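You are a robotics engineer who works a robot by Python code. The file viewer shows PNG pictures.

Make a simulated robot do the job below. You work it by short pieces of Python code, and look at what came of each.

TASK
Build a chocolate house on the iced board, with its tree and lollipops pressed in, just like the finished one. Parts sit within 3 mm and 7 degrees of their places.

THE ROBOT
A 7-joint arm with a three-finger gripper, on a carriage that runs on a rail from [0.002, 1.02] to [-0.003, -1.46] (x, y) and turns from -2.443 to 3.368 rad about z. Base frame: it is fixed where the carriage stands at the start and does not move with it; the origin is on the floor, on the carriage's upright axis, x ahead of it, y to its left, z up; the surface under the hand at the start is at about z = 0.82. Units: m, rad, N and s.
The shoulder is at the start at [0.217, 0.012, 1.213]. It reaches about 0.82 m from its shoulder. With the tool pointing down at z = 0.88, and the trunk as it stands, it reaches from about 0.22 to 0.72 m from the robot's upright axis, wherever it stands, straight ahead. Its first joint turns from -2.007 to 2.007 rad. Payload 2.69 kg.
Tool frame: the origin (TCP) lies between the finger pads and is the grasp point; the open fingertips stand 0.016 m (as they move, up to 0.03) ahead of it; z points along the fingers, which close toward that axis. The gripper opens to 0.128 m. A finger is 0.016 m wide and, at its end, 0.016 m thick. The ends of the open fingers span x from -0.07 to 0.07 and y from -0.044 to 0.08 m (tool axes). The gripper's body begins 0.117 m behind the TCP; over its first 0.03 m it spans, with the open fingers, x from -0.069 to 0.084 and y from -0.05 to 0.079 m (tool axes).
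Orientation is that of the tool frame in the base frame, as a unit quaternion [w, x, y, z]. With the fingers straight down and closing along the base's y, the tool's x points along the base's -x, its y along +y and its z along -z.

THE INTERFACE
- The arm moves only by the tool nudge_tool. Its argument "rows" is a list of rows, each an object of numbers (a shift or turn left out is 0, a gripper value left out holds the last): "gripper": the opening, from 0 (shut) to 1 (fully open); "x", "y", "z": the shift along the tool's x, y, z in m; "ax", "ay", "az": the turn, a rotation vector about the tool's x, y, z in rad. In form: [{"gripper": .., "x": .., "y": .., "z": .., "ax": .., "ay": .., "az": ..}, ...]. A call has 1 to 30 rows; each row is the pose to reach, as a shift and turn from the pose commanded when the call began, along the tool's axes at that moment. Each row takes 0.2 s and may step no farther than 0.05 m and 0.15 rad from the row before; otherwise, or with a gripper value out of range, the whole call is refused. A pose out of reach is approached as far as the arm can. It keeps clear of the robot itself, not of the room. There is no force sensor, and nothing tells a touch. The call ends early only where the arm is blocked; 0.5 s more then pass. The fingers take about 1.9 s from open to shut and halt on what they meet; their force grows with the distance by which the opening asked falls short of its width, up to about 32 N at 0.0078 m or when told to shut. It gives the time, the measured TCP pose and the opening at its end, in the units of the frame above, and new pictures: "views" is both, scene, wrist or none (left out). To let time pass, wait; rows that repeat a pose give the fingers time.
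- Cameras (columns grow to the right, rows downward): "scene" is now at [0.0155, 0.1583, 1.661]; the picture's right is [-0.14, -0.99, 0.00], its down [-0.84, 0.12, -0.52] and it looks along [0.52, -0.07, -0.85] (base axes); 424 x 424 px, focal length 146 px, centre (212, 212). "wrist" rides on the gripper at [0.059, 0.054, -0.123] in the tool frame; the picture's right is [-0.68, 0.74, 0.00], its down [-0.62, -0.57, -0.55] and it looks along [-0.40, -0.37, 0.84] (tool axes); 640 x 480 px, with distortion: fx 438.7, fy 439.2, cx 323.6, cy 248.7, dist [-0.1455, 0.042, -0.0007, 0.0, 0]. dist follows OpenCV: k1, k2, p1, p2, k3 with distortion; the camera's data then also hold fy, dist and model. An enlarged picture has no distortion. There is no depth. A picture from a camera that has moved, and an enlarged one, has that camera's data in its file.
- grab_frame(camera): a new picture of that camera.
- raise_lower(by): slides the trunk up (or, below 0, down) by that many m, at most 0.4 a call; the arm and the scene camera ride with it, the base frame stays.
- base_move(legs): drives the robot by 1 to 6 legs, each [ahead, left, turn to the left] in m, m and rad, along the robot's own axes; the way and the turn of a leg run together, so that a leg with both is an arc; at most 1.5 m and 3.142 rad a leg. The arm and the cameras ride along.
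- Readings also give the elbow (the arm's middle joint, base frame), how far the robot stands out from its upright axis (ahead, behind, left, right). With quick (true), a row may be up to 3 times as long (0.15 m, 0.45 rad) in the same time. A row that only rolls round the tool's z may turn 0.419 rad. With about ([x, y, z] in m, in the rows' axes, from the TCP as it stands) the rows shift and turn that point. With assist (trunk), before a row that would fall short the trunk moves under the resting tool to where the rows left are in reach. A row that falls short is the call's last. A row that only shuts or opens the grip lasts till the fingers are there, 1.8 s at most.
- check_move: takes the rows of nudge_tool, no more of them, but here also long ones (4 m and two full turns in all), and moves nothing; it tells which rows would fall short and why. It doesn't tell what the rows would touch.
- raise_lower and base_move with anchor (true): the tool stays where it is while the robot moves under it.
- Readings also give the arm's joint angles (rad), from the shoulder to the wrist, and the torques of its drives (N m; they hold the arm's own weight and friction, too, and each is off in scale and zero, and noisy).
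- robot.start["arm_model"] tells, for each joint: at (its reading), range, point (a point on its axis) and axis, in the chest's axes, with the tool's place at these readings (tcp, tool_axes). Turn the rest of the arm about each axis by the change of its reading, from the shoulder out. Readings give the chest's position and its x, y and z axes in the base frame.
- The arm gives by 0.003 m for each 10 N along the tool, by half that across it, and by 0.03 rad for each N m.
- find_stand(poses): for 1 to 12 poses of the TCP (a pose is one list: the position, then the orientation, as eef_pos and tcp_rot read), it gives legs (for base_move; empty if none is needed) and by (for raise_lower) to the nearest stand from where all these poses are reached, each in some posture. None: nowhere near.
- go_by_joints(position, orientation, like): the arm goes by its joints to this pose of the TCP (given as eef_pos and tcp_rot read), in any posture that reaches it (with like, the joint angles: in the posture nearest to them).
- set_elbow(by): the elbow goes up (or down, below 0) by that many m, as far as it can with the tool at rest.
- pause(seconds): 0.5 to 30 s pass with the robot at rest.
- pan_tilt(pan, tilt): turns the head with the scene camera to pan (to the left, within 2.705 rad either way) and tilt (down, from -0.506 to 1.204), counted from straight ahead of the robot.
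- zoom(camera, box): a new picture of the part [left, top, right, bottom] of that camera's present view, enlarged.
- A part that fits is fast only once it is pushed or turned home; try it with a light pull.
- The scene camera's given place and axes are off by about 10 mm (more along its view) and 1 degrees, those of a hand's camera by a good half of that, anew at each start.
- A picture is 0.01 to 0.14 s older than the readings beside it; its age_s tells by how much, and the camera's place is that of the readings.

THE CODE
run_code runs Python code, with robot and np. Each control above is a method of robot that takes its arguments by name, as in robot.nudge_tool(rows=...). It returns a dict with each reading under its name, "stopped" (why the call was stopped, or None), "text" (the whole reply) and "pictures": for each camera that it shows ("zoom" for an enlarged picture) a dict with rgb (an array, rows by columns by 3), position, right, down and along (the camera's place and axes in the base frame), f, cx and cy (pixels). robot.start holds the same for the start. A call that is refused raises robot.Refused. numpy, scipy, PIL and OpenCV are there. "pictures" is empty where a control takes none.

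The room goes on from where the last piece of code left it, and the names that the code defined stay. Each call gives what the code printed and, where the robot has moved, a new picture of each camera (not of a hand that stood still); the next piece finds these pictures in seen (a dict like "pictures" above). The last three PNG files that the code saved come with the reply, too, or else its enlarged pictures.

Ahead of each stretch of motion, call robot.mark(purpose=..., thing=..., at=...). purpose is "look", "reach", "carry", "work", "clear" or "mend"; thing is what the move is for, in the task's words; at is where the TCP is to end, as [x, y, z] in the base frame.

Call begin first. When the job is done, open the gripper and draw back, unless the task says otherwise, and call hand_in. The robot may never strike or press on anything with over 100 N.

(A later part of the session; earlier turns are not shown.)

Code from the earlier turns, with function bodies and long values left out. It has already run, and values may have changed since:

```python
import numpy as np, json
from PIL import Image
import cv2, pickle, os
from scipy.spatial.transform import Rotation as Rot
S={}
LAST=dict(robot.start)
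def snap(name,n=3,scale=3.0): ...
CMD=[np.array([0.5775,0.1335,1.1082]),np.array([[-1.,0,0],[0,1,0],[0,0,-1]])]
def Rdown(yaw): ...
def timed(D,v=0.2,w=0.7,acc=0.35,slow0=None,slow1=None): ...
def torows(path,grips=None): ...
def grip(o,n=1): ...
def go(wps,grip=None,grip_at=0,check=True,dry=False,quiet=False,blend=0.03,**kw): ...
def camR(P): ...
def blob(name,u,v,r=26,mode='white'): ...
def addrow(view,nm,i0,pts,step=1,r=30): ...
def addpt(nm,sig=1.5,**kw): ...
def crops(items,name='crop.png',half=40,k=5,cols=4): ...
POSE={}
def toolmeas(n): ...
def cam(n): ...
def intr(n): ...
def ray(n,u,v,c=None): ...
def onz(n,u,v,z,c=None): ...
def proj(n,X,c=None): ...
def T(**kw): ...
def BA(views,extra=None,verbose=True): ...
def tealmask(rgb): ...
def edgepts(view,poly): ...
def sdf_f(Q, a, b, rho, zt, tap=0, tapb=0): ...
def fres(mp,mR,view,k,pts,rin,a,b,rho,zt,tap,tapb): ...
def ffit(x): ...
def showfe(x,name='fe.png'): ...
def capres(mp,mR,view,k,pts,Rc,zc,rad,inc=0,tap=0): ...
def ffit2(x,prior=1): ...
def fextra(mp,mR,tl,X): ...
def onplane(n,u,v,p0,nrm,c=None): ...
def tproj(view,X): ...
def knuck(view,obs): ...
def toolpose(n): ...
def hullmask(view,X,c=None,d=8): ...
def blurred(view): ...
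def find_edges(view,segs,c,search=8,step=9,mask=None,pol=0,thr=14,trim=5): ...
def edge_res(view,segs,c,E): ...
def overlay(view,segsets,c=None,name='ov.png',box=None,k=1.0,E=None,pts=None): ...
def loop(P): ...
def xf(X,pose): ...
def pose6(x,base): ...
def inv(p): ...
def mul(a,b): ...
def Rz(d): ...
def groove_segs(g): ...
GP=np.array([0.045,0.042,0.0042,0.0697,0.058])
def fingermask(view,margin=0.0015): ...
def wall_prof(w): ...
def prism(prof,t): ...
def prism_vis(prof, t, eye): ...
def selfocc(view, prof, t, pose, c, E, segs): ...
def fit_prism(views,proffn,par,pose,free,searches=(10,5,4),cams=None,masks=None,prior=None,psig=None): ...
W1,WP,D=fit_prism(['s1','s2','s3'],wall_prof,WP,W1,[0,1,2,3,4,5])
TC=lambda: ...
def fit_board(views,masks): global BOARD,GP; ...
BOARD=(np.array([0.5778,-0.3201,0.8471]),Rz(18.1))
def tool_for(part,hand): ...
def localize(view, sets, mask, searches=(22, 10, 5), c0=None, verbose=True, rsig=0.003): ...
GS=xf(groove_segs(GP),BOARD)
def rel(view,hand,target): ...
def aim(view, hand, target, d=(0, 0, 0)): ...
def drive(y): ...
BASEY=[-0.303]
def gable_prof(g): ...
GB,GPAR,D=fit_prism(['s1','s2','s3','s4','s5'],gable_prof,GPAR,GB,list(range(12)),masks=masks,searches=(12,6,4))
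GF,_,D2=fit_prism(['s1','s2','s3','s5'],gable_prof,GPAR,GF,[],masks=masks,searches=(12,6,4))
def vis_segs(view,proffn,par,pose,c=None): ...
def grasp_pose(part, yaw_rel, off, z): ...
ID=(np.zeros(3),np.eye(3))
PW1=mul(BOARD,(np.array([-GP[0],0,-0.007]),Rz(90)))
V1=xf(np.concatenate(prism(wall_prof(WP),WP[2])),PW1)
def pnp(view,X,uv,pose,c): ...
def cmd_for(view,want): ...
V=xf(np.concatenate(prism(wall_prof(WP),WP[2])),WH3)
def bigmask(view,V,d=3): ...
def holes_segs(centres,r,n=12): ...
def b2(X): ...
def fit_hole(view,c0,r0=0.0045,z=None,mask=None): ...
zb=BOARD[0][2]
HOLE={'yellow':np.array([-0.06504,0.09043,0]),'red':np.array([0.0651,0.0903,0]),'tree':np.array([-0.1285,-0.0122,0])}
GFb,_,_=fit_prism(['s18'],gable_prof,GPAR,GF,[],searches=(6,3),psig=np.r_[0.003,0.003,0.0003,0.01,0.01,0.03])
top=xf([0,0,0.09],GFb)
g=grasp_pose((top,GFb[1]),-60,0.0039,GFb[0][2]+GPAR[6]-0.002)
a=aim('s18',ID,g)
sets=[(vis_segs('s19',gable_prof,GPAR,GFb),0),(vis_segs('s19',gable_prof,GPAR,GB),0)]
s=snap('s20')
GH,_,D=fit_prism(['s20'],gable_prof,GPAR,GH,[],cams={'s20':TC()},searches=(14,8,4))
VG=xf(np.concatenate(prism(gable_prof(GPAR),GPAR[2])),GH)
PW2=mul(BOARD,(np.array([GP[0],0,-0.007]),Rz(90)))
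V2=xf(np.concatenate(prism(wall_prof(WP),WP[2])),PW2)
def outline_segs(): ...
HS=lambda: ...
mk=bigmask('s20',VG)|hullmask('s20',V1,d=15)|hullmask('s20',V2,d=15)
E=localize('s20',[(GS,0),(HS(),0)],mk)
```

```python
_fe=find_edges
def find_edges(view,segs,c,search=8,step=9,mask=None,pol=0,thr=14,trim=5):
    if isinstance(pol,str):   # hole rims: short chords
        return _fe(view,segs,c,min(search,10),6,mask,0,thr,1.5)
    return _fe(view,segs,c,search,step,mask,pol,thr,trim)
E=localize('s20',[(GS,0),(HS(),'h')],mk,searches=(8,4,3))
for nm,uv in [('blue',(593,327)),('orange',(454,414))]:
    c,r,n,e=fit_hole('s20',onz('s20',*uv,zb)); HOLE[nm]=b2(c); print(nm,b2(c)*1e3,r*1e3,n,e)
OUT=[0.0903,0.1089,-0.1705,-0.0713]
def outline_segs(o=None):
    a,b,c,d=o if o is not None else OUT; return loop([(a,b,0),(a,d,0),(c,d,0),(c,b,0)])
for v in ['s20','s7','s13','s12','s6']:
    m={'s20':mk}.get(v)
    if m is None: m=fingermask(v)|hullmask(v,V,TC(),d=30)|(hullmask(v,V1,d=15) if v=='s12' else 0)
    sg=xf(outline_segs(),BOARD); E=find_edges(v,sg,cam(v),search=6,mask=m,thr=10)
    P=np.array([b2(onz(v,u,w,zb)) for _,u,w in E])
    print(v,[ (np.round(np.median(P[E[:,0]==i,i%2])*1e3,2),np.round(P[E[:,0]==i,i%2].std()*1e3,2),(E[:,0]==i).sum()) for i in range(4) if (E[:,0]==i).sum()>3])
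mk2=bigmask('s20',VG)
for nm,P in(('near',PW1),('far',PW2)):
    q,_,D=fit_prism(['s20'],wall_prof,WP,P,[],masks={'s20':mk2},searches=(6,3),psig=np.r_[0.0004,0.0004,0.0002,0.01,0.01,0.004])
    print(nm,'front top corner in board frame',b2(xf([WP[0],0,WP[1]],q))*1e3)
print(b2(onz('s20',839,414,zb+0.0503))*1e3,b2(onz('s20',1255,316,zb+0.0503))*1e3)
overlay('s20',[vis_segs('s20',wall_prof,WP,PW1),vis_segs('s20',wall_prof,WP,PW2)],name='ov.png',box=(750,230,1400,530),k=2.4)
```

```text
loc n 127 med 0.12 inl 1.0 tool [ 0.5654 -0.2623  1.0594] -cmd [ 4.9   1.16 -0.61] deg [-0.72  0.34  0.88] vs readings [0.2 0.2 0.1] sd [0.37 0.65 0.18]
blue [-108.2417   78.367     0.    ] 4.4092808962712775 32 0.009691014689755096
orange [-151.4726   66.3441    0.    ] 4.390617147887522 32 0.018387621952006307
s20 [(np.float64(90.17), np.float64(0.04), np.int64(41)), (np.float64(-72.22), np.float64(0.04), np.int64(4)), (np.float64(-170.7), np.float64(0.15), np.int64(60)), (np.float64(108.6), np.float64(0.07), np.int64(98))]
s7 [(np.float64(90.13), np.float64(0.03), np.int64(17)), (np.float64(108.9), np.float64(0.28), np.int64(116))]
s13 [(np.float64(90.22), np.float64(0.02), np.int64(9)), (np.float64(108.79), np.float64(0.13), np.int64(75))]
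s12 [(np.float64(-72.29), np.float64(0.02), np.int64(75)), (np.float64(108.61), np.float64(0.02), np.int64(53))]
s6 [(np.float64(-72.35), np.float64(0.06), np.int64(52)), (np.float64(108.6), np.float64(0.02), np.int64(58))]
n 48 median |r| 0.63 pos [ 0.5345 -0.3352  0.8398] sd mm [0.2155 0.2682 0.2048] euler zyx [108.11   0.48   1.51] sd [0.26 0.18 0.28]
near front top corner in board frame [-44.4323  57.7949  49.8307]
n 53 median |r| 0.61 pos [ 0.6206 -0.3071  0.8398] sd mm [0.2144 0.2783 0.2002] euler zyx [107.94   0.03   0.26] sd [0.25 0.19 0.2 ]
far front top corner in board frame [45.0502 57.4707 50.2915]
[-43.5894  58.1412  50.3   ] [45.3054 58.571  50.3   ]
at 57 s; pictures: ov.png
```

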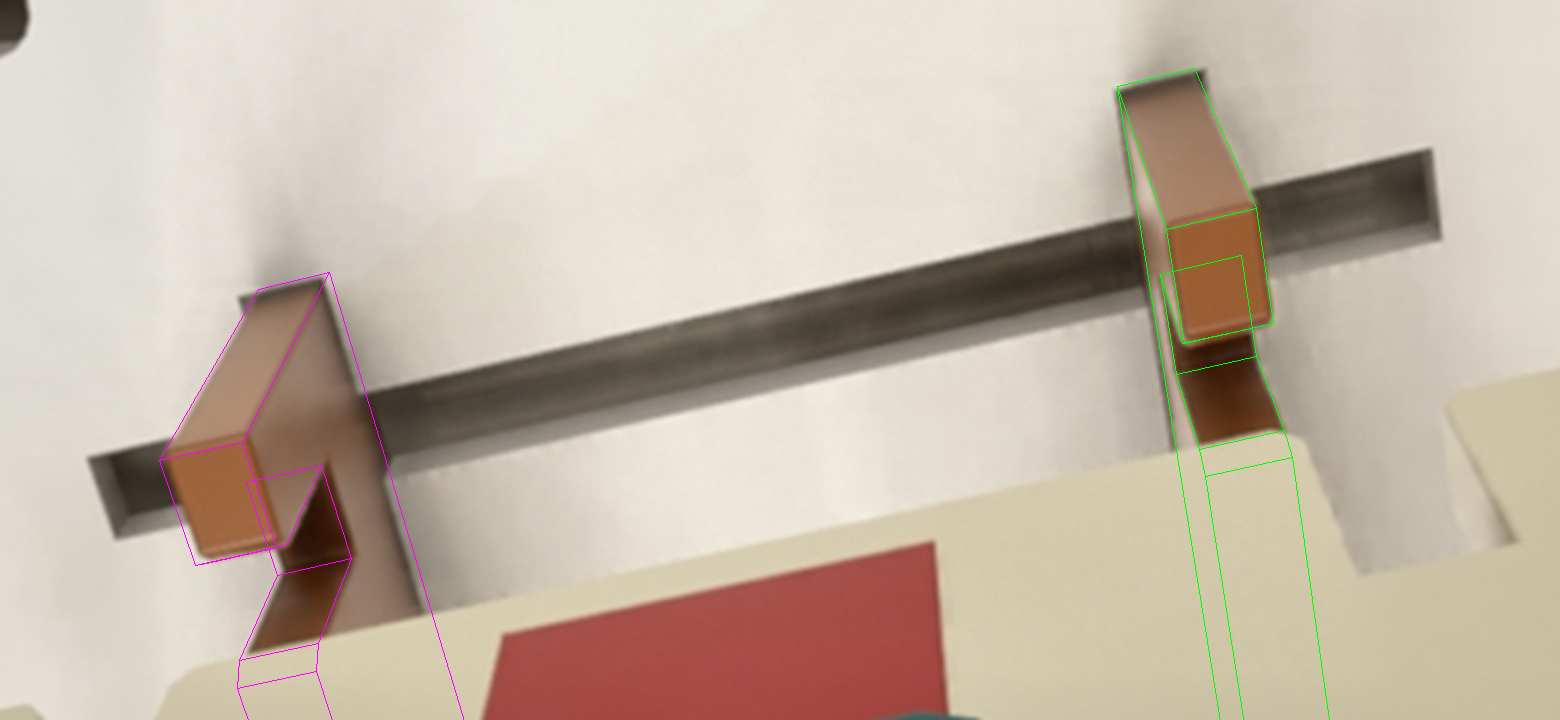

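```python
OUT=[0.0902,0.1086,-0.1707,-0.0723]
def board_sets(): return [(GS,0),(HS(),'h'),(xf(outline_segs(),BOARD),0)]
old={k:HOLE.pop(k) for k in('blue','orange')}
E=localize('s20',board_sets(),mk,searches=(6,4,3))
for nm,uv in [('blue',(593,327)),('orange',(454,414))]:
    c,r,n,e=fit_hole('s20',onz('s20',*uv,zb)); HOLE[nm]=b2(c); print(nm,b2(c)*1e3,r*1e3,n,e)
TG=mul(BOARD,(np.array([0,GP[1],0]),Rz(0)))
print(Rot.from_matrix(tool_for(TG,GH)[1]@Rdown(0).T).as_euler('ZYX',degrees=True))
a=aim('s20',GH,TG,(0,0,0.055))
go([(a[0]+[0,0,0.025],a[1]),a],v=0.1,slow1=(0.012,0.04),blend=0.015)
s=snap('s21')
def house_mask(view,VH,others,d=12):
    m=bigmask(view,VH)
    for X in others: m|=hullmask(view,X,d=d)
    return m
POSE.pop('s21',None)
E=localize('s21',board_sets(),house_mask('s21',VG,[V1,V2]))
rel('s21',GH,TG)
overlay('s21',[GS,HS(),xf(outline_segs(),BOARD),vis_segs('s21',gable_prof,GPAR,mul(toolpose('s21'),GH))],E=E,name='ov.png',box=(100,0,1900,1000))
```

```text
loc n 333 med 0.13 inl 1.0 tool [ 0.5653 -0.2629  1.0596] -cmd [ 4.75  0.63 -0.36] deg [-0.57  0.31  0.93] vs readings [ 0.  -0.3  0.4] sd [0.24 0.3  0.12]
blue [-108.3317   78.3085    0.    ] 4.409029421046742 32 0.008677240164577799
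orange [-151.5236   66.2616    0.    ] 4.388291310677082 32 0.019349801635566623
[-41.7447  -0.055   -0.303 ]
go t 59.0 eef [ 0.5641 -0.2758  1.0037] eef-cmd mm [ 4.4  1.1 -0.7] rot deg [-0.08  0.42  0.73] open 0.0151 stopped None
   q [-0.019, -0.045, 0.579, 1.943, -0.178, 0.724, 0.614] tau [0.54, 0.2, -11.39, -4.46, -0.05, -0.08, -0.07] base [-0.0007, -0.3123, 0.013] chest [-0.0004, -0.3115, 1.2321]
loc n 446 med 0.18 inl 1.0 tool [ 0.5641 -0.2768  1.0045] -cmd [4.35 0.13 0.12] deg [-0.3   0.35  0.78] vs readings [ 0.2 -0.9  0.2] sd [0.14 0.12 0.08]
part vs target mm [-0.49  0.13 55.46] deg xyz [ 0.27 -0.03 -0.15]
at 59 s; pictures: scene, wrist, ov.png
```

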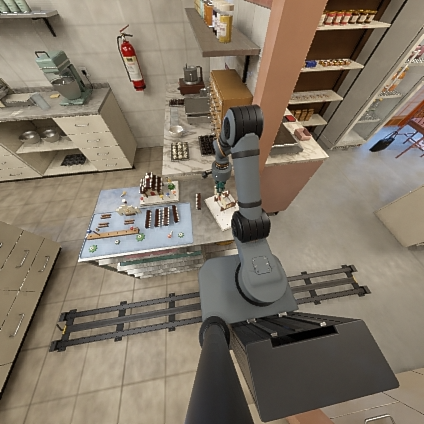

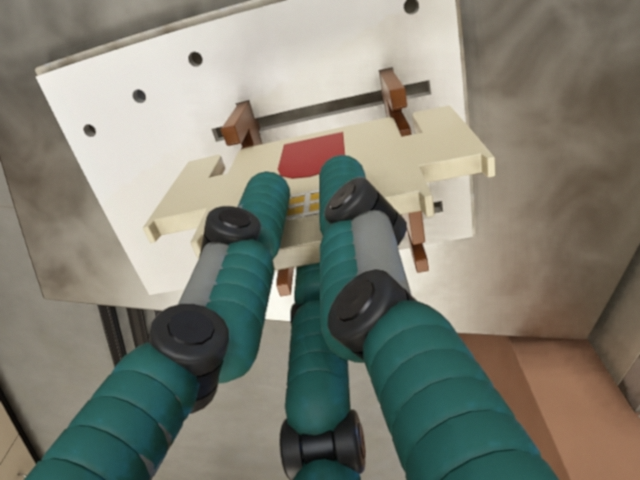

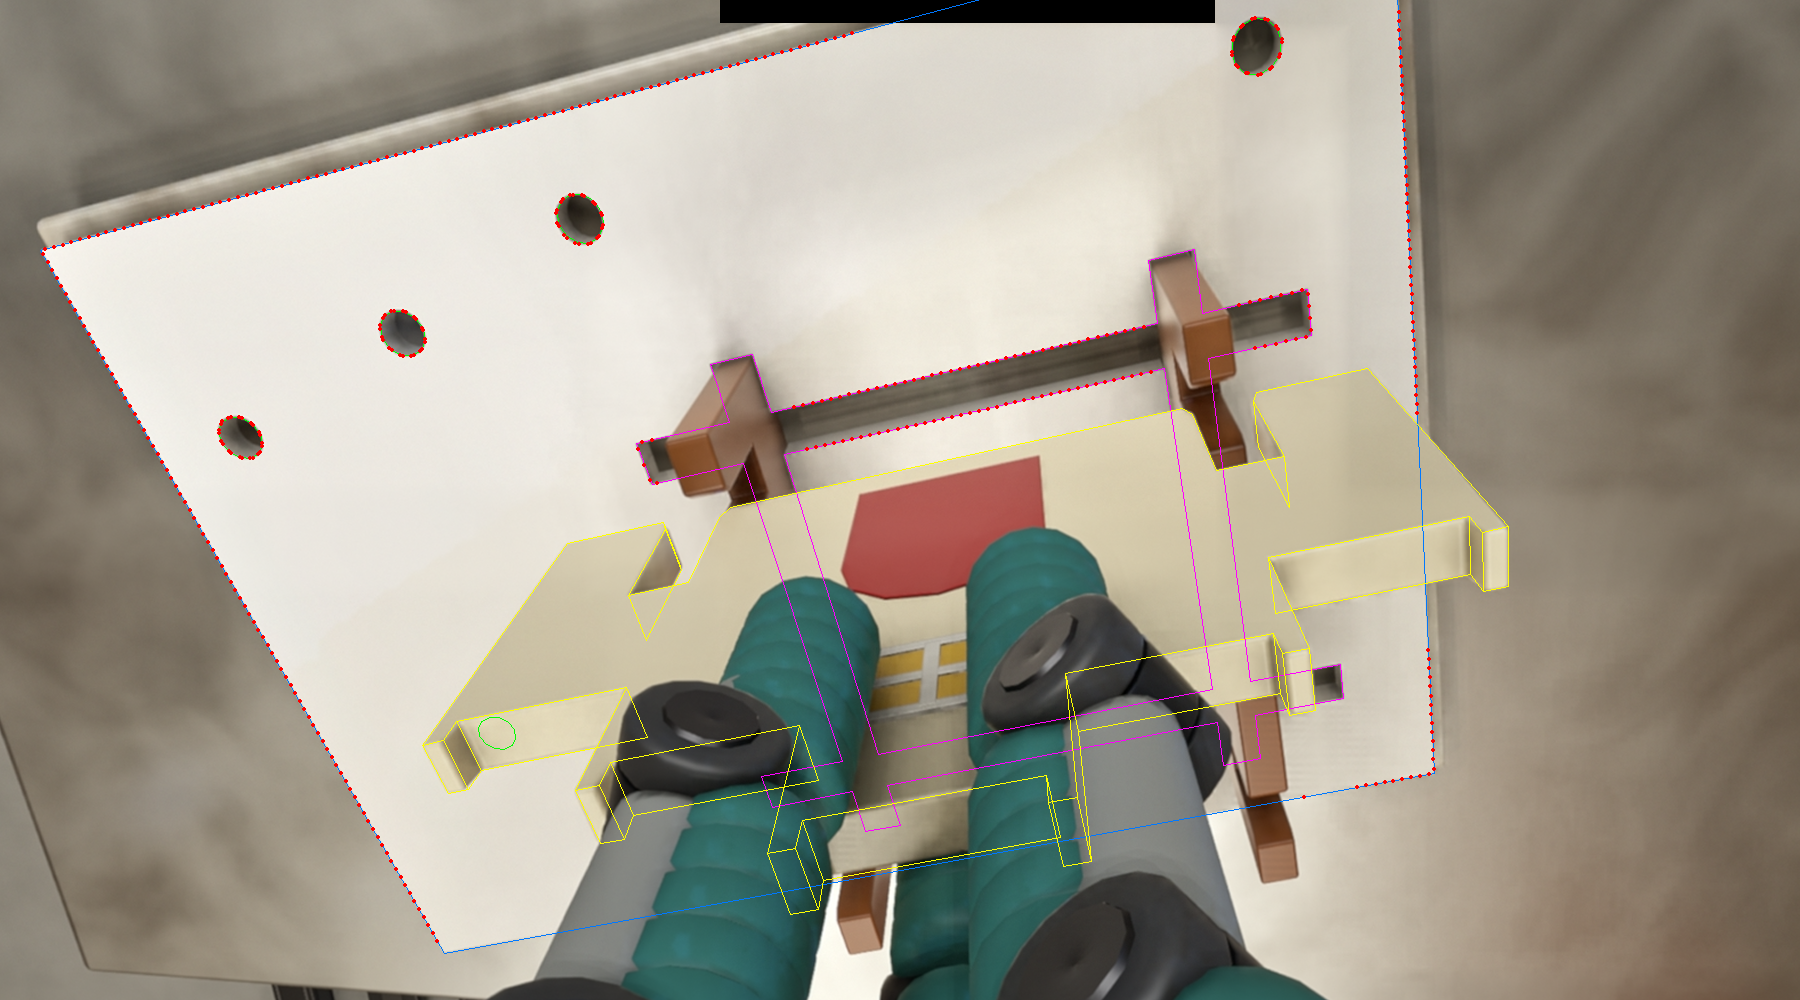

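```python
a=aim('s21',GH,TG,(0,0,0.003))
go([a],v=0.045,slow1=(0.008,0.02))
s=snap('s22')
E=localize('s22',board_sets(),house_mask('s22',VG,[V1,V2]))
def wall_ends_mask(view):
    m=np.zeros(S[view]['rgb'].shape[:2],np.uint8)
    for P in (PW1,PW2):
        for sg in (1,-1):
            X=[(sg*x,y,z) for x in(0.046,0.058) for y in(-0.004,0.004) for z in (0.005,0.058)]
            m|=hullmask(view,xf(X,P),d=8)
    return m
GH2,_,D=fit_prism(['s22'],gable_prof,GPAR,GH,[],cams={'s22':TC()},masks={'s22':fingermask('s22')|wall_ends_mask('s22')},searches=(5,3))
rel('s22',GH,TG); rel('s22',GH2,TG)
overlay('s22',[GS,HS(),xf(outline_segs(),BOARD),vis_segs('s22',gable_prof,GPAR,mul(toolpose('s22'),GH))],E=E,name='ov.png',box=(450,250,1700,950),k=1.3)
```

```text
go t 61.0 eef [ 0.5628 -0.2776  0.9516] eef-cmd mm [ 2.7 -1.2 -0.3] rot deg [-0.21  0.38  1.05] open 0.0151 stopped None
   q [-0.03, -0.037, 0.721, 1.967, -0.136, 0.529, 0.67] tau [0.41, 0.4, -12.6, -3.5, 0.07, 0.09, -0.11] base [-0.0007, -0.3123, 0.013] chest [-0.0003, -0.3116, 1.2321]
loc n 493 med 0.25 inl 0.99 tool [ 0.5638 -0.2767  0.9514] -cmd [ 3.67 -0.3  -0.51] deg [-0.37  0.25  1.07] vs readings [ 0.5  0.4 -0.7] sd [0.07 0.06 0.05]
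n 224 median |r| 0.15 pos [-0.0031 -0.0024  0.1024] sd mm [0.0314 0.0405 0.086 ] euler zyx [ 120.34    0.15 -179.73] sd [0.04 0.03 0.02]
part vs target mm [-0.6  -0.37  2.37] deg xyz [-0.09 -0.08  0.29]
part vs target mm [-0.67 -0.39  2.22] deg xyz [-0.03  0.    0.25]
at 61 s; pictures: scene, wrist, ov.png
```

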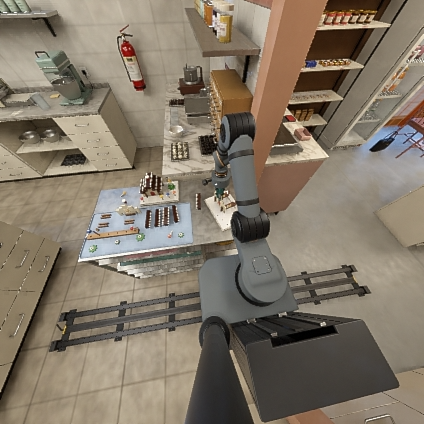

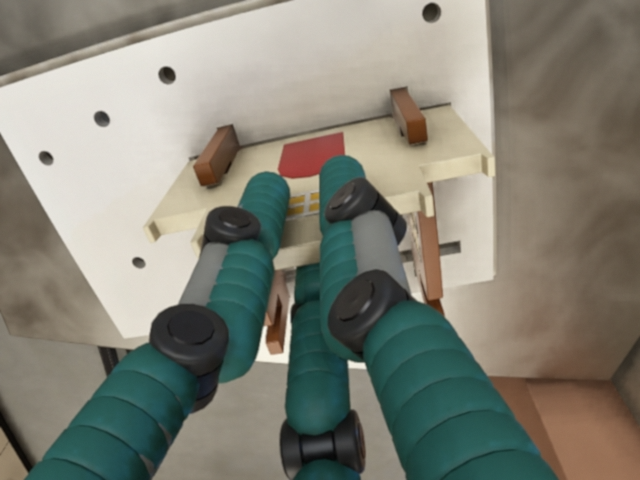

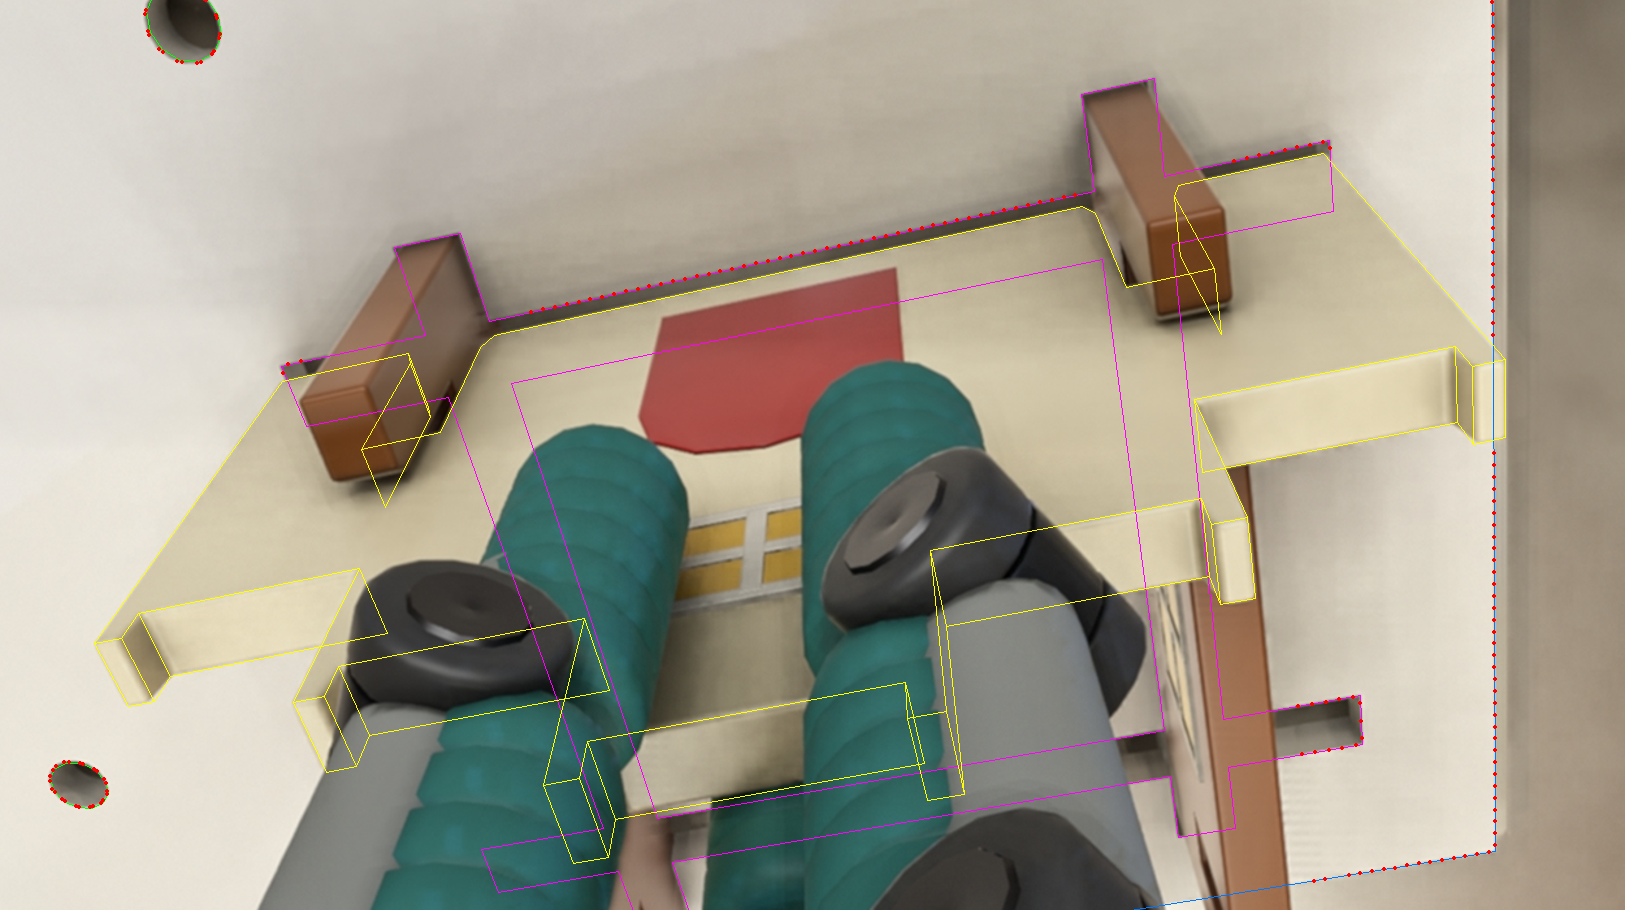

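```python
def step(view,hand,target,d,gain=1.0):
    a=aim(view,hand,target,d); c=S[view]['cmd']
    dp=a[0]-c[0]; dp[:2]*=gain
    return (c[0]+dp,Rot.from_rotvec(Rot.from_matrix(a[1]@c[1].T).as_rotvec()*gain).as_matrix()@c[1])
def yaw_only(view,hand,target,d,gain=1.0):
    # shift and turn about z only; the tilt is left as it is
    p=mul(toolpose(view),hand); c=S[view]['cmd']; rv=Rot.from_matrix(target[1]@p[1].T).as_rotvec()
    dp=target[0]+np.array(d,float)-p[0]; dp[:2]*=gain
    return (c[0]+dp,Rz(np.degrees(rv[2])*gain)@c[1])
go([yaw_only('s22',GH2,TG,(0,0,0.0008),0.8)],v=0.01)
s=snap('s23')
E=localize('s23',board_sets(),house_mask('s23',VG,[V1,V2]),searches=(12,5,3))
rel('s23',GH2,TG)
```

```text
go t 61.6 eef [ 0.5642 -0.2753  0.9498] eef-cmd mm [ 3.6  0.6 -0.7] rot deg [-0.06  0.45  0.77] open 0.0151 stopped None
   q [-0.033, -0.035, 0.726, 1.963, -0.136, 0.527, 0.681] tau [0.19, 0.62, -12.19, -3.55, 0.09, 0.02, -0.03] base [-0.0007, -0.3123, 0.013] chest [-0.0005, -0.3116, 1.2321]
loc n 442 med 0.19 inl 0.99 tool [ 0.5642 -0.2757  0.9501] -cmd [ 3.61  0.21 -0.36] deg [-0.41  0.26  0.86] vs readings [ 0.1 -1.  -0.5] sd [0.07 0.07 0.05]
part vs target mm [-0.12  0.37  0.96] deg xyz [-0.07  0.03 -0.16]
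at 62 s; pictures: scene, wrist, 320_zoom.png, 321_zoom.png, 322_zoom.png
```

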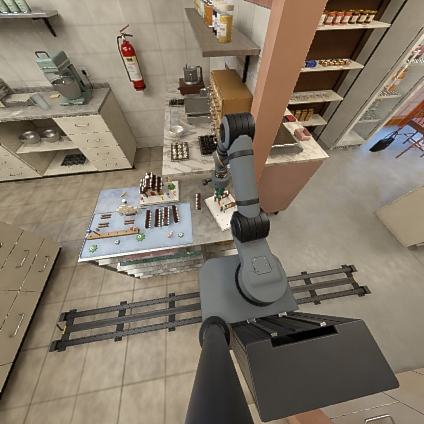

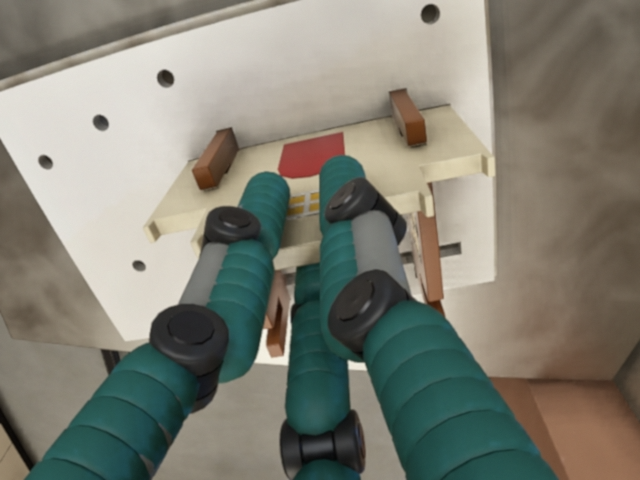

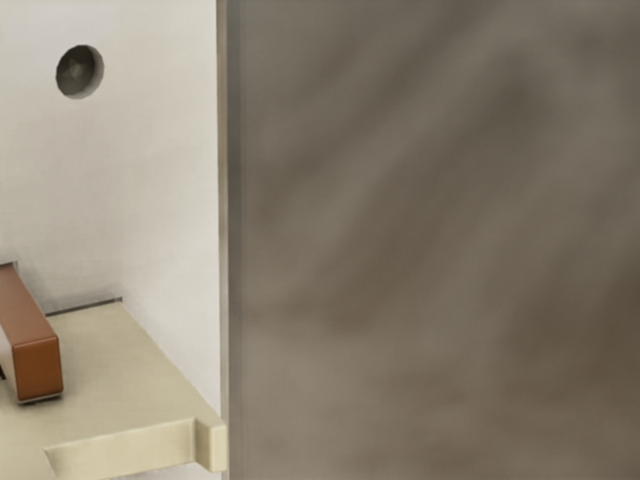

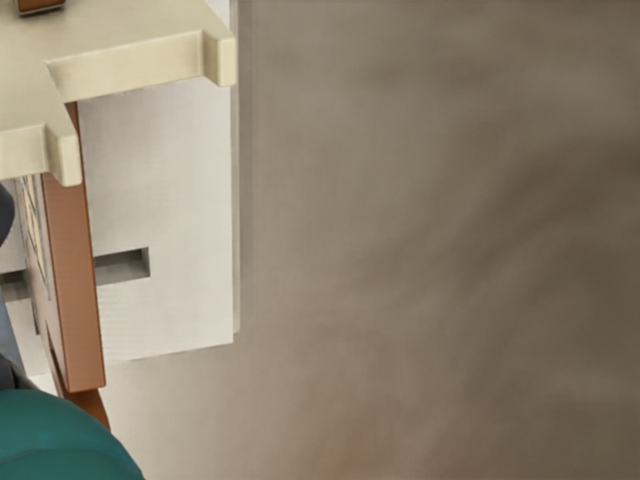

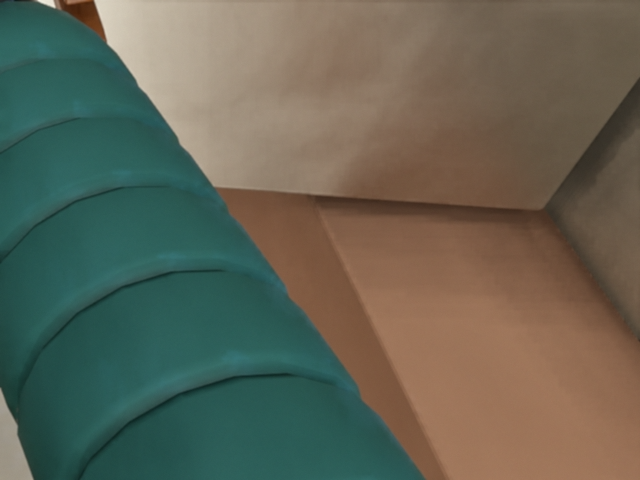

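```python
def dzerr(): return LAST['eef_pos'][2]-CMD[0][2]
def tau(): return np.array(LAST['joint torques'])
t0=tau()
go([(CMD[0]+[0,0,-0.0038],CMD[1])],v=0.015)
print('dtau',tau()-t0)
if dzerr()<0.0006 and (tau()-t0)[2]<1.2:
    go([(CMD[0]+[0,0,-0.0075],CMD[1])],v=0.025)
s=snap('s24')
E=localize('s24',board_sets(),house_mask('s24',VG,[V1,V2]),searches=(14,5,3))
mk=fingermask('s24')|wall_ends_mask('s24'); a,b=proj('s24',xf([(-0.07,0.004,0),(0.07,0.004,0)],GH),TC()); cv2.line(mk,tuple(a.astype(int)),tuple(b.astype(int)),1,60)
GH3,_,D=fit_prism(['s24'],gable_prof,GPAR,GH2,[],cams={'s24':TC()},masks={'s24':mk},searches=(8,3))
rel('s24',GH3,TG)
overlay('s24',[GS,vis_segs('s24',gable_prof,GPAR,mul(toolpose('s24'),GH3))],E=E,name='ov.png',box=(450,250,1700,950),k=1.1)
```

```text
go t 62.4 eef [ 0.565  -0.2751  0.9472] eef-cmd mm [4.4 0.8 0.5] rot deg [-0.11  0.34  0.77] open 0.0151 stopped None
   q [-0.035, -0.033, 0.737, 1.963, -0.136, 0.517, 0.684] tau [0.36, 0.29, -11.88, -3.36, -0.03, -0.01, 0.03] base [-0.0007, -0.3123, 0.013] chest [-0.0005, -0.3116, 1.2321]
dtau [ 0.17 -0.33  0.31  0.19 -0.12 -0.03  0.06]
go t 63.1 eef [ 0.5639 -0.2742  0.9397] eef-cmd mm [3.3 1.7 0.5] rot deg [-0.11  0.34  0.77] open 0.0151 stopped None
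   q [-0.035, -0.031, 0.757, 1.96, -0.131, 0.497, 0.689] tau [0.28, 0.58, -11.96, -2.69, 0.04, -0.08, 0.03] base [-0.0007, -0.3123, 0.013] chest [-0.0006, -0.3115, 1.2322]
loc n 445 med 0.2 inl 0.99 tool [ 0.5647 -0.276   0.9399] -cmd [ 4.13 -0.    0.76] deg [-0.45  0.33  0.77] vs readings [ 0.  -1.4 -0. ] sd [0.06 0.06 0.05]
n 154 median |r| 0.27 pos [-0.0029 -0.0026  0.1026] sd mm [0.0732 0.0593 0.113 ] euler zyx [ 120.35   -0.05 -179.65] sd [0.05 0.09 0.03]
part vs target mm [-0.11 -0.01 -9.39] deg xyz [-0.01  0.3  -0.26]
at 63 s; pictures: scene, wrist, ov.png
```

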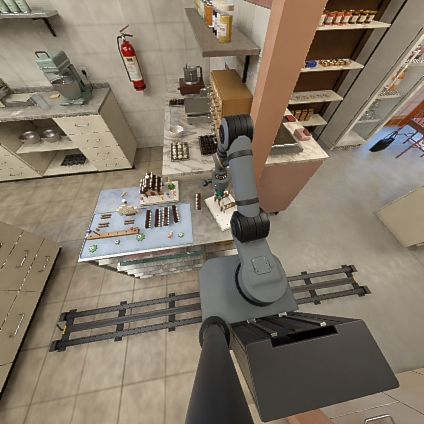

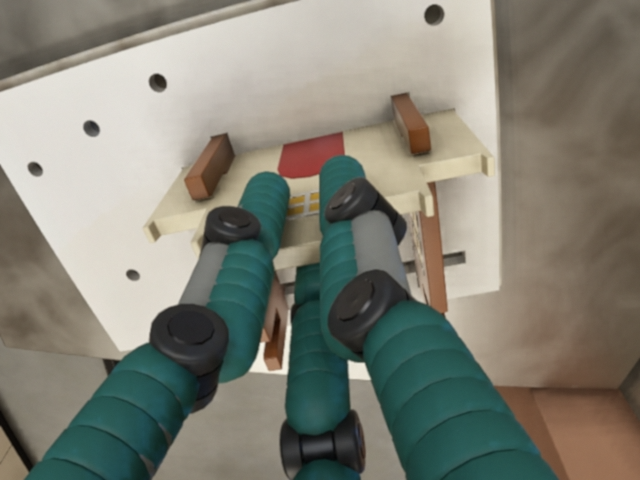

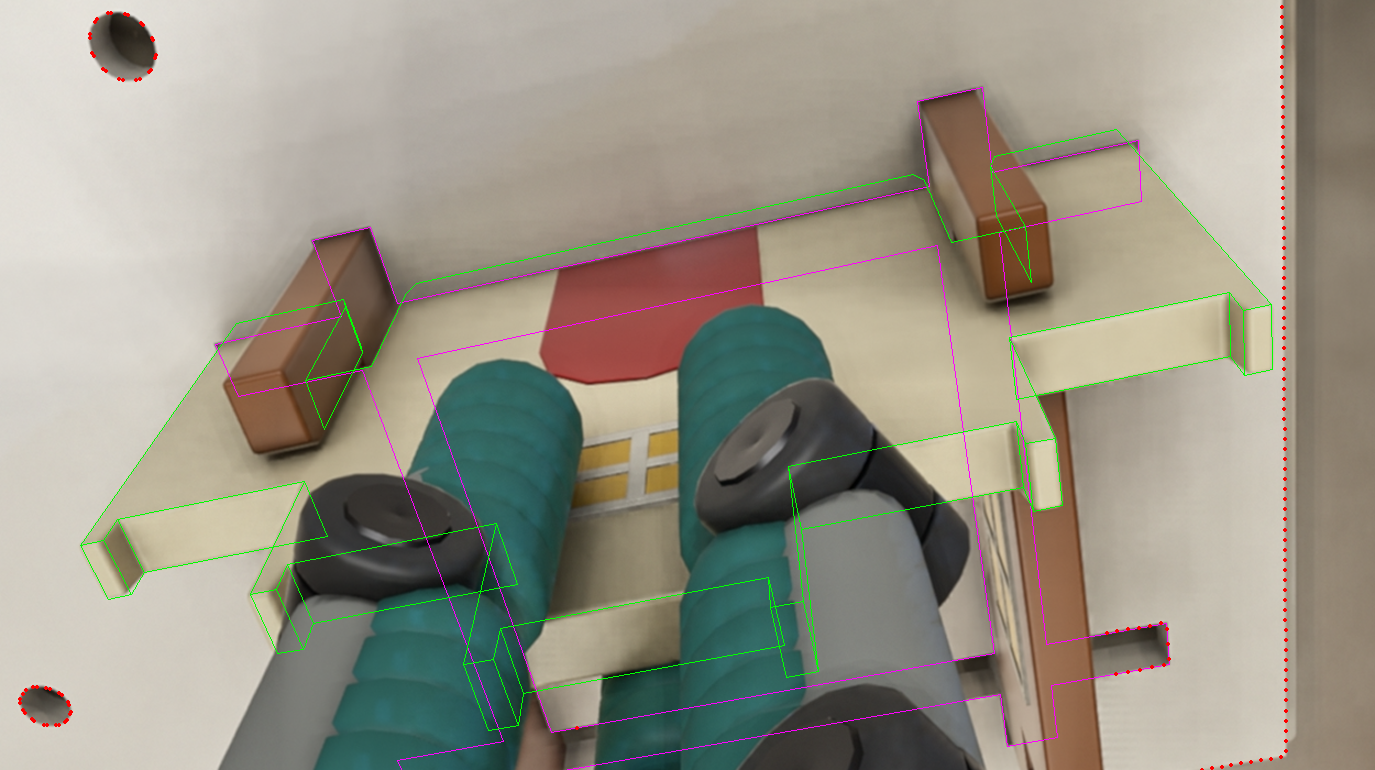

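```python
PG1=mul(toolpose('s24'),GH3); GZ=-0.0094
def resync(view):
    # take the steady offset between my commanded pose and the true one out of my own bookkeeping
    t=toolpose(view); c=S[view]['cmd']; d=t[0]-c[0]; d[2]=0
    rv=Rot.from_matrix(t[1]@c[1].T).as_rotvec()
    CMD[0]=CMD[0]+d; CMD[1]=Rot.from_rotvec(rv).as_matrix()@CMD[1]
resync('s24')
robot.mark(purpose='clear',thing='front gable',at=[0.565,-0.276,1.0])
grip(0.04)
robot.mark(purpose='reach',thing='back gable',at=[0.595,0.319,0.93])
p=CMD[0].copy()
go([(p+[0,0,0.06],CMD[1],0.012),((0.595,BASEY[0]+0.09,1.015),Rdown(29.6))],v=0.2,slow0=(0.03,0.1))
drive(0.229)
s=snap('s25')
sets=[(vis_segs('s25',gable_prof,GPAR,GB),0)]
E=localize('s25',sets,fingermask('s25'),searches=(16,8,4))
GBb,_,_=fit_prism(['s25'],gable_prof,GPAR,GB,[],searches=(6,3),psig=np.r_[0.003,0.003,0.0003,0.01,0.01,0.03])
overlay('s25',[s for s,_ in sets],E=E,name='ov.png',k=0.9)
```

```text
grip t 63.8 eef [ 0.565  -0.2768  0.9396] eef-cmd mm [ 0.3 -0.8  0.4] rot deg [ 0.31 -0.09  0.  ] open 0.0394 stopped None
   q [-0.035, -0.031, 0.759, 1.96, -0.129, 0.492, 0.691] tau [0.62, 0.09, -12.29, -2.96, 0.04, -0.06, -0.06] base [-0.0007, -0.3123, 0.013] chest [-0.0006, -0.3116, 1.2321]
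go t 67.1 eef [ 0.5947 -0.2143  1.0158] eef-cmd mm [-0.3 -0.8  0.8] rot deg [0.22 0.06 0.2 ] open 0.0394 stopped None
   q [0.03, -0.269, 0.663, 1.709, -0.232, 0.899, -0.508] tau [0.15, 0.29, -12.55, -4.8, 0.06, 0.02, 0.01] base [-0.0007, -0.3123, 0.013] chest [-0.0006, -0.3117, 1.2321]
drive t 70.3 eef [0.5971 0.3217 1.0158] eef-cmd mm [-0.3 -0.8  0.8] rot deg [ 0.19  0.17 -0.05] open 0.0394 stopped None
   q [0.03, -0.269, 0.663, 1.709, -0.232, 0.899, -0.506] tau [0.64, 0.16, -12.57, -4.56, 0.14, 0.01, -0.07] base [-0.0019, 0.2268, 0.009] chest [0.0008, 0.2262, 1.2332]
loc n 241 med 0.59 inl 0.85 tool [0.5964 0.3208 1.0156] -cmd [-0.99 -1.67  0.6 ] deg [ 0.52 -0.27  0.17] vs readings [-1.  -1.   0.1] sd [0.18 0.17 0.25]
n 225 median |r| 0.52 pos [0.5992 0.319  0.8257] sd mm [0.0638 0.0856 0.2237] euler zyx [89.64  0.07 -0.36] sd [0.06 0.05 0.03]
at 70 s; pictures: scene, wrist, ov.png
```

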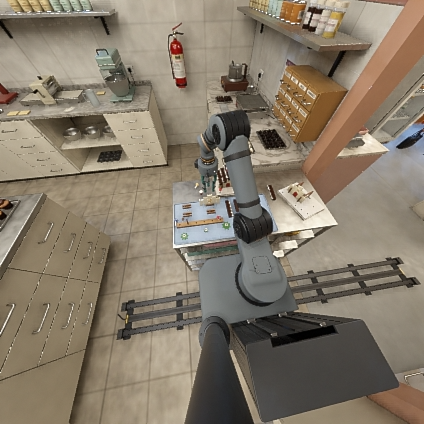

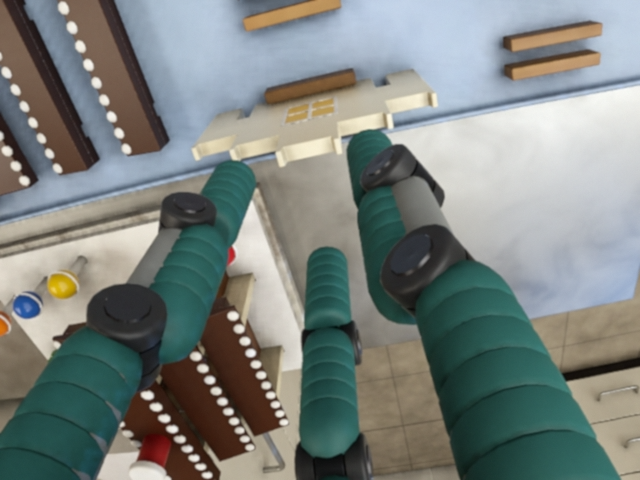

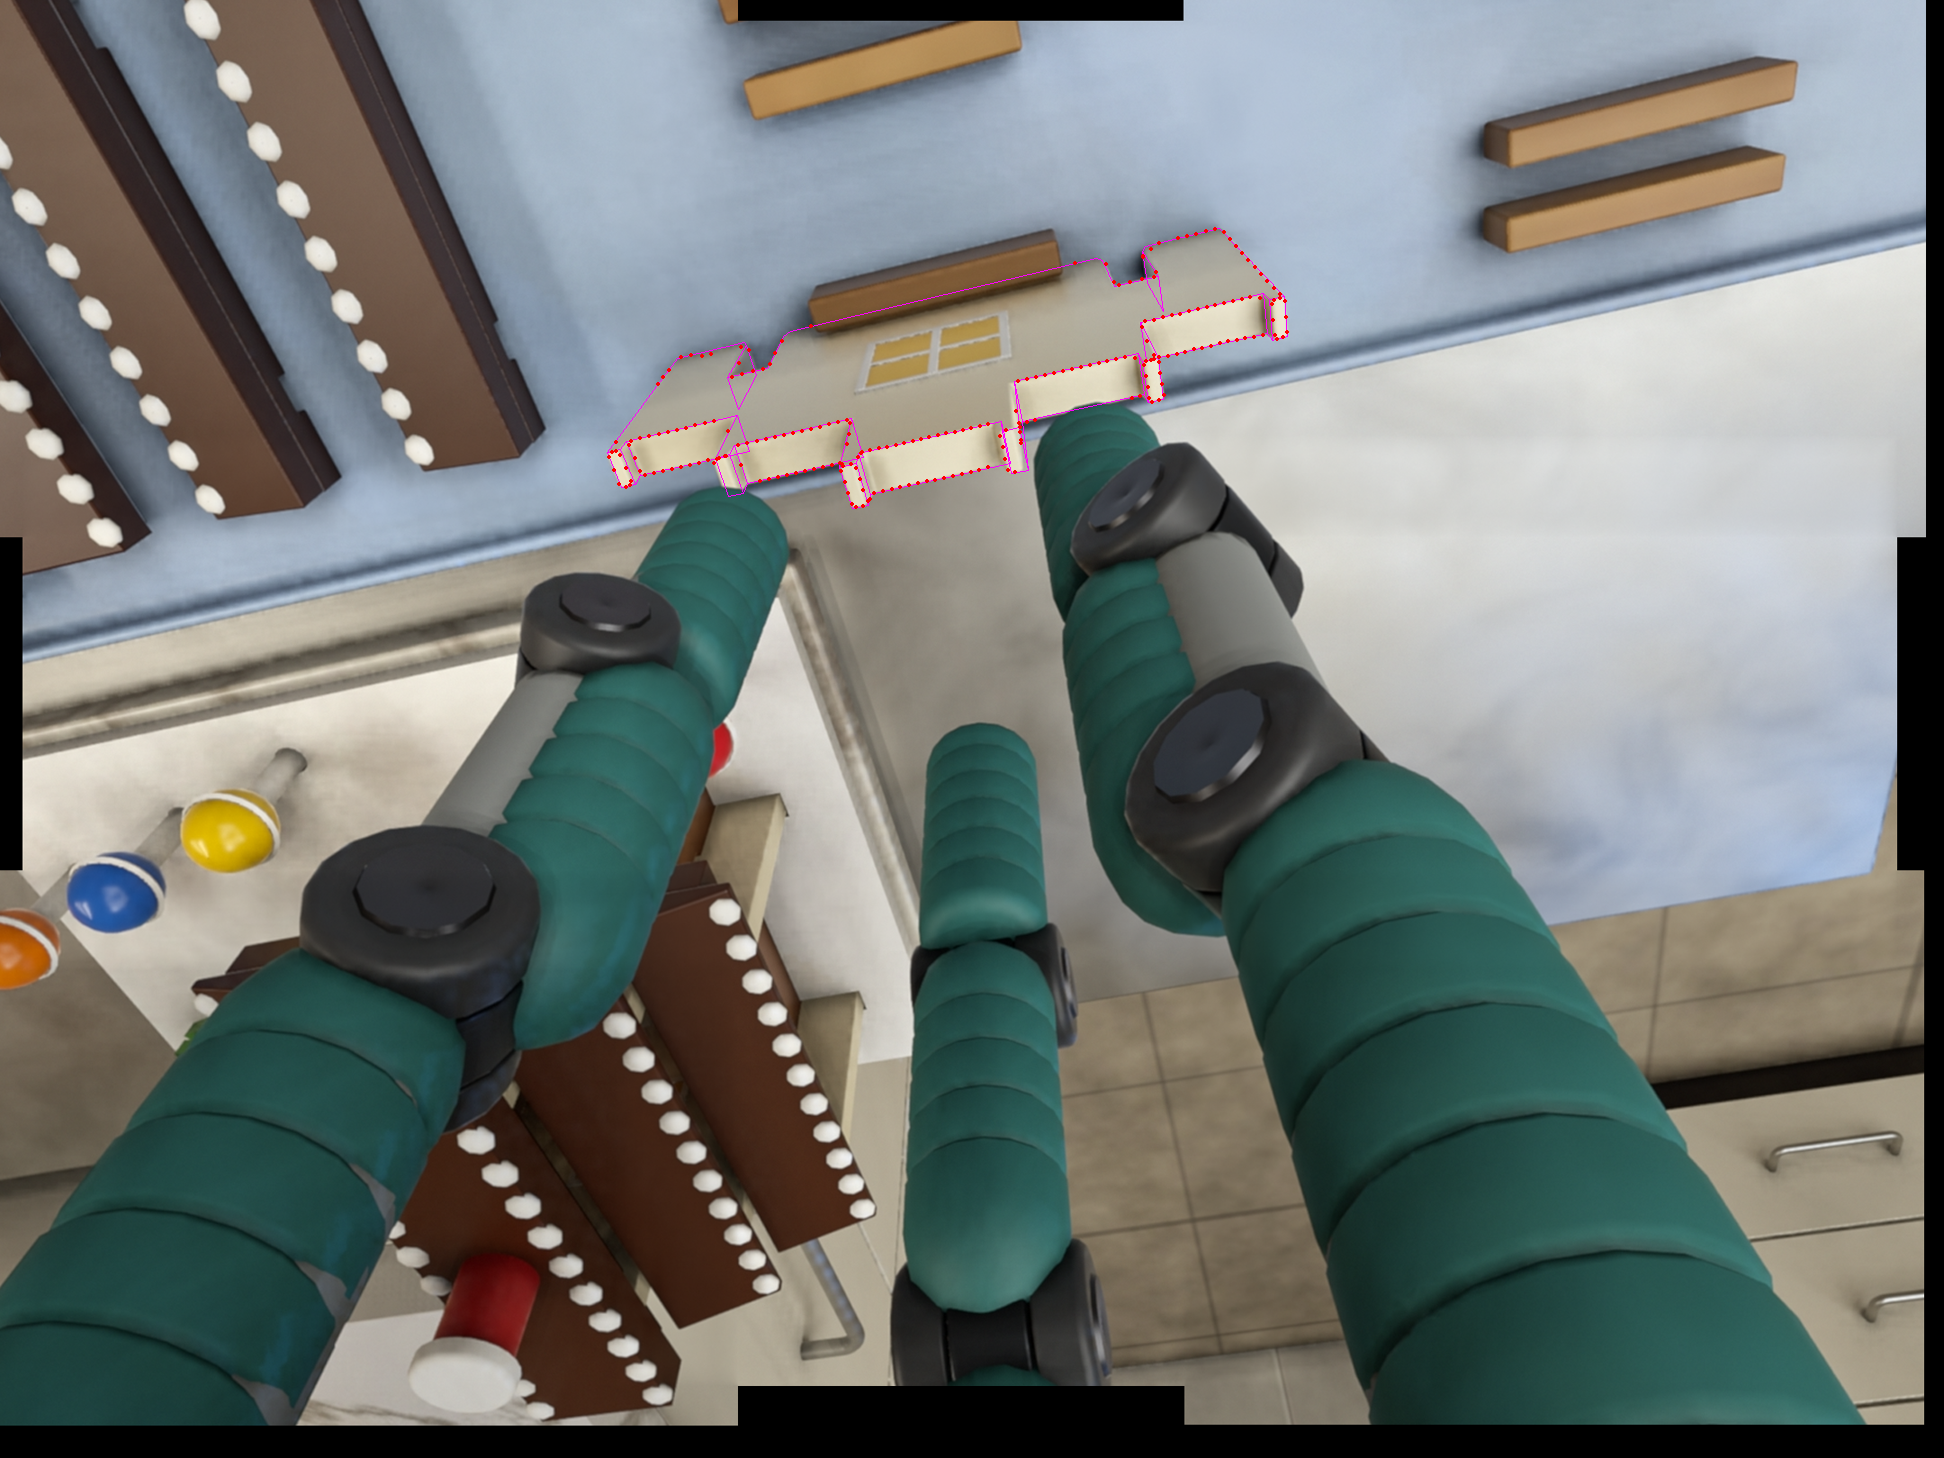

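```python
top=xf([0,0,0.09],GBb); g=grasp_pose((top,GBb[1]),-60,0.0039,GBb[0][2]+GPAR[6]-0.0015)
a=aim('s25',ID,g)
go([(a[0]+[0,0,0.04],a[1]),a],v=0.12,slow1=(0.02,0.06))
s=snap('s26')
sets=[(vis_segs('s26',gable_prof,GPAR,GBb),0)]
E=localize('s26',sets,fingermask('s26'),searches=(18,8,4)); p=rel('s26',ID,g)
overlay('s26',[s for s,_ in sets],E=E,box=(0,100,1900,1300),name='ov.png',k=0.6)
assert np.abs(p[0][:2]).max()<0.0013
GH=mul(inv(toolpose('s26')),GBb)
grip(0.009)
robot.mark(purpose='carry',thing='back gable',at=[0.592,-0.365,0.94])
go([(CMD[0]+[0,0,0.06],CMD[1]),(np.array([0.58,BASEY[0]+0.01,1.08]),Rdown(138))],v=0.2,slow0=(0.015,0.05))
drive(-0.37)
s=snap('s27')
GH,_,D=fit_prism(['s27'],gable_prof,GPAR,GH,[],cams={'s27':TC()},searches=(14,8,4))
VG=xf(np.concatenate(prism(gable_prof(GPAR),GPAR[2])),GH)
VG1=xf(np.concatenate(prism(gable_prof(GPAR),GPAR[2])),PG1)
E=localize('s27',board_sets(),house_mask('s27',VG,[V1,V2,VG1]))
overlay('s27',[GS,HS(),xf(outline_segs(),BOARD),vis_segs('s27',gable_prof,GPAR,mul(toolpose('s27'),GH))],E=E,name='ov2.png',box=(300,0,2100,1100))
```

```text
go t 71.9 eef [0.5949 0.3198 0.9279] eef-cmd mm [-0.8 -1.  -1.5] rot deg [0.15 0.23 0.07] open 0.0394 stopped None
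   q [0.026, -0.269, 0.871, 1.733, -0.171, 0.63, -0.415] tau [0.4, 0.06, -13.66, -3.79, 0.06, -0.06, -0.03] base [-0.0019, 0.2273, 0.009] chest [0.0007, 0.2262, 1.2323]
loc n 153 med 0.36 inl 0.83 tool [0.5943 0.3211 0.9296] -cmd [-1.38  0.34  0.25] deg [ 0.18 -0.37  0.45] vs readings [-0.9  0.6  2. ] sd [0.07 0.05 0.12]
part vs target mm [-0.66  1.94  0.36] deg xyz [ 0.35  0.08 -0.28]
Traceback (most recent call last):
  File "code47", line 9, in <module>
    assert np.abs(p[0][:2]).max()<0.0013
           ^^^^^^^^^^^^^^^^^^^^^^^^^^^^^
AssertionError
at 72 s; pictures: scene, wrist, ov.png
```

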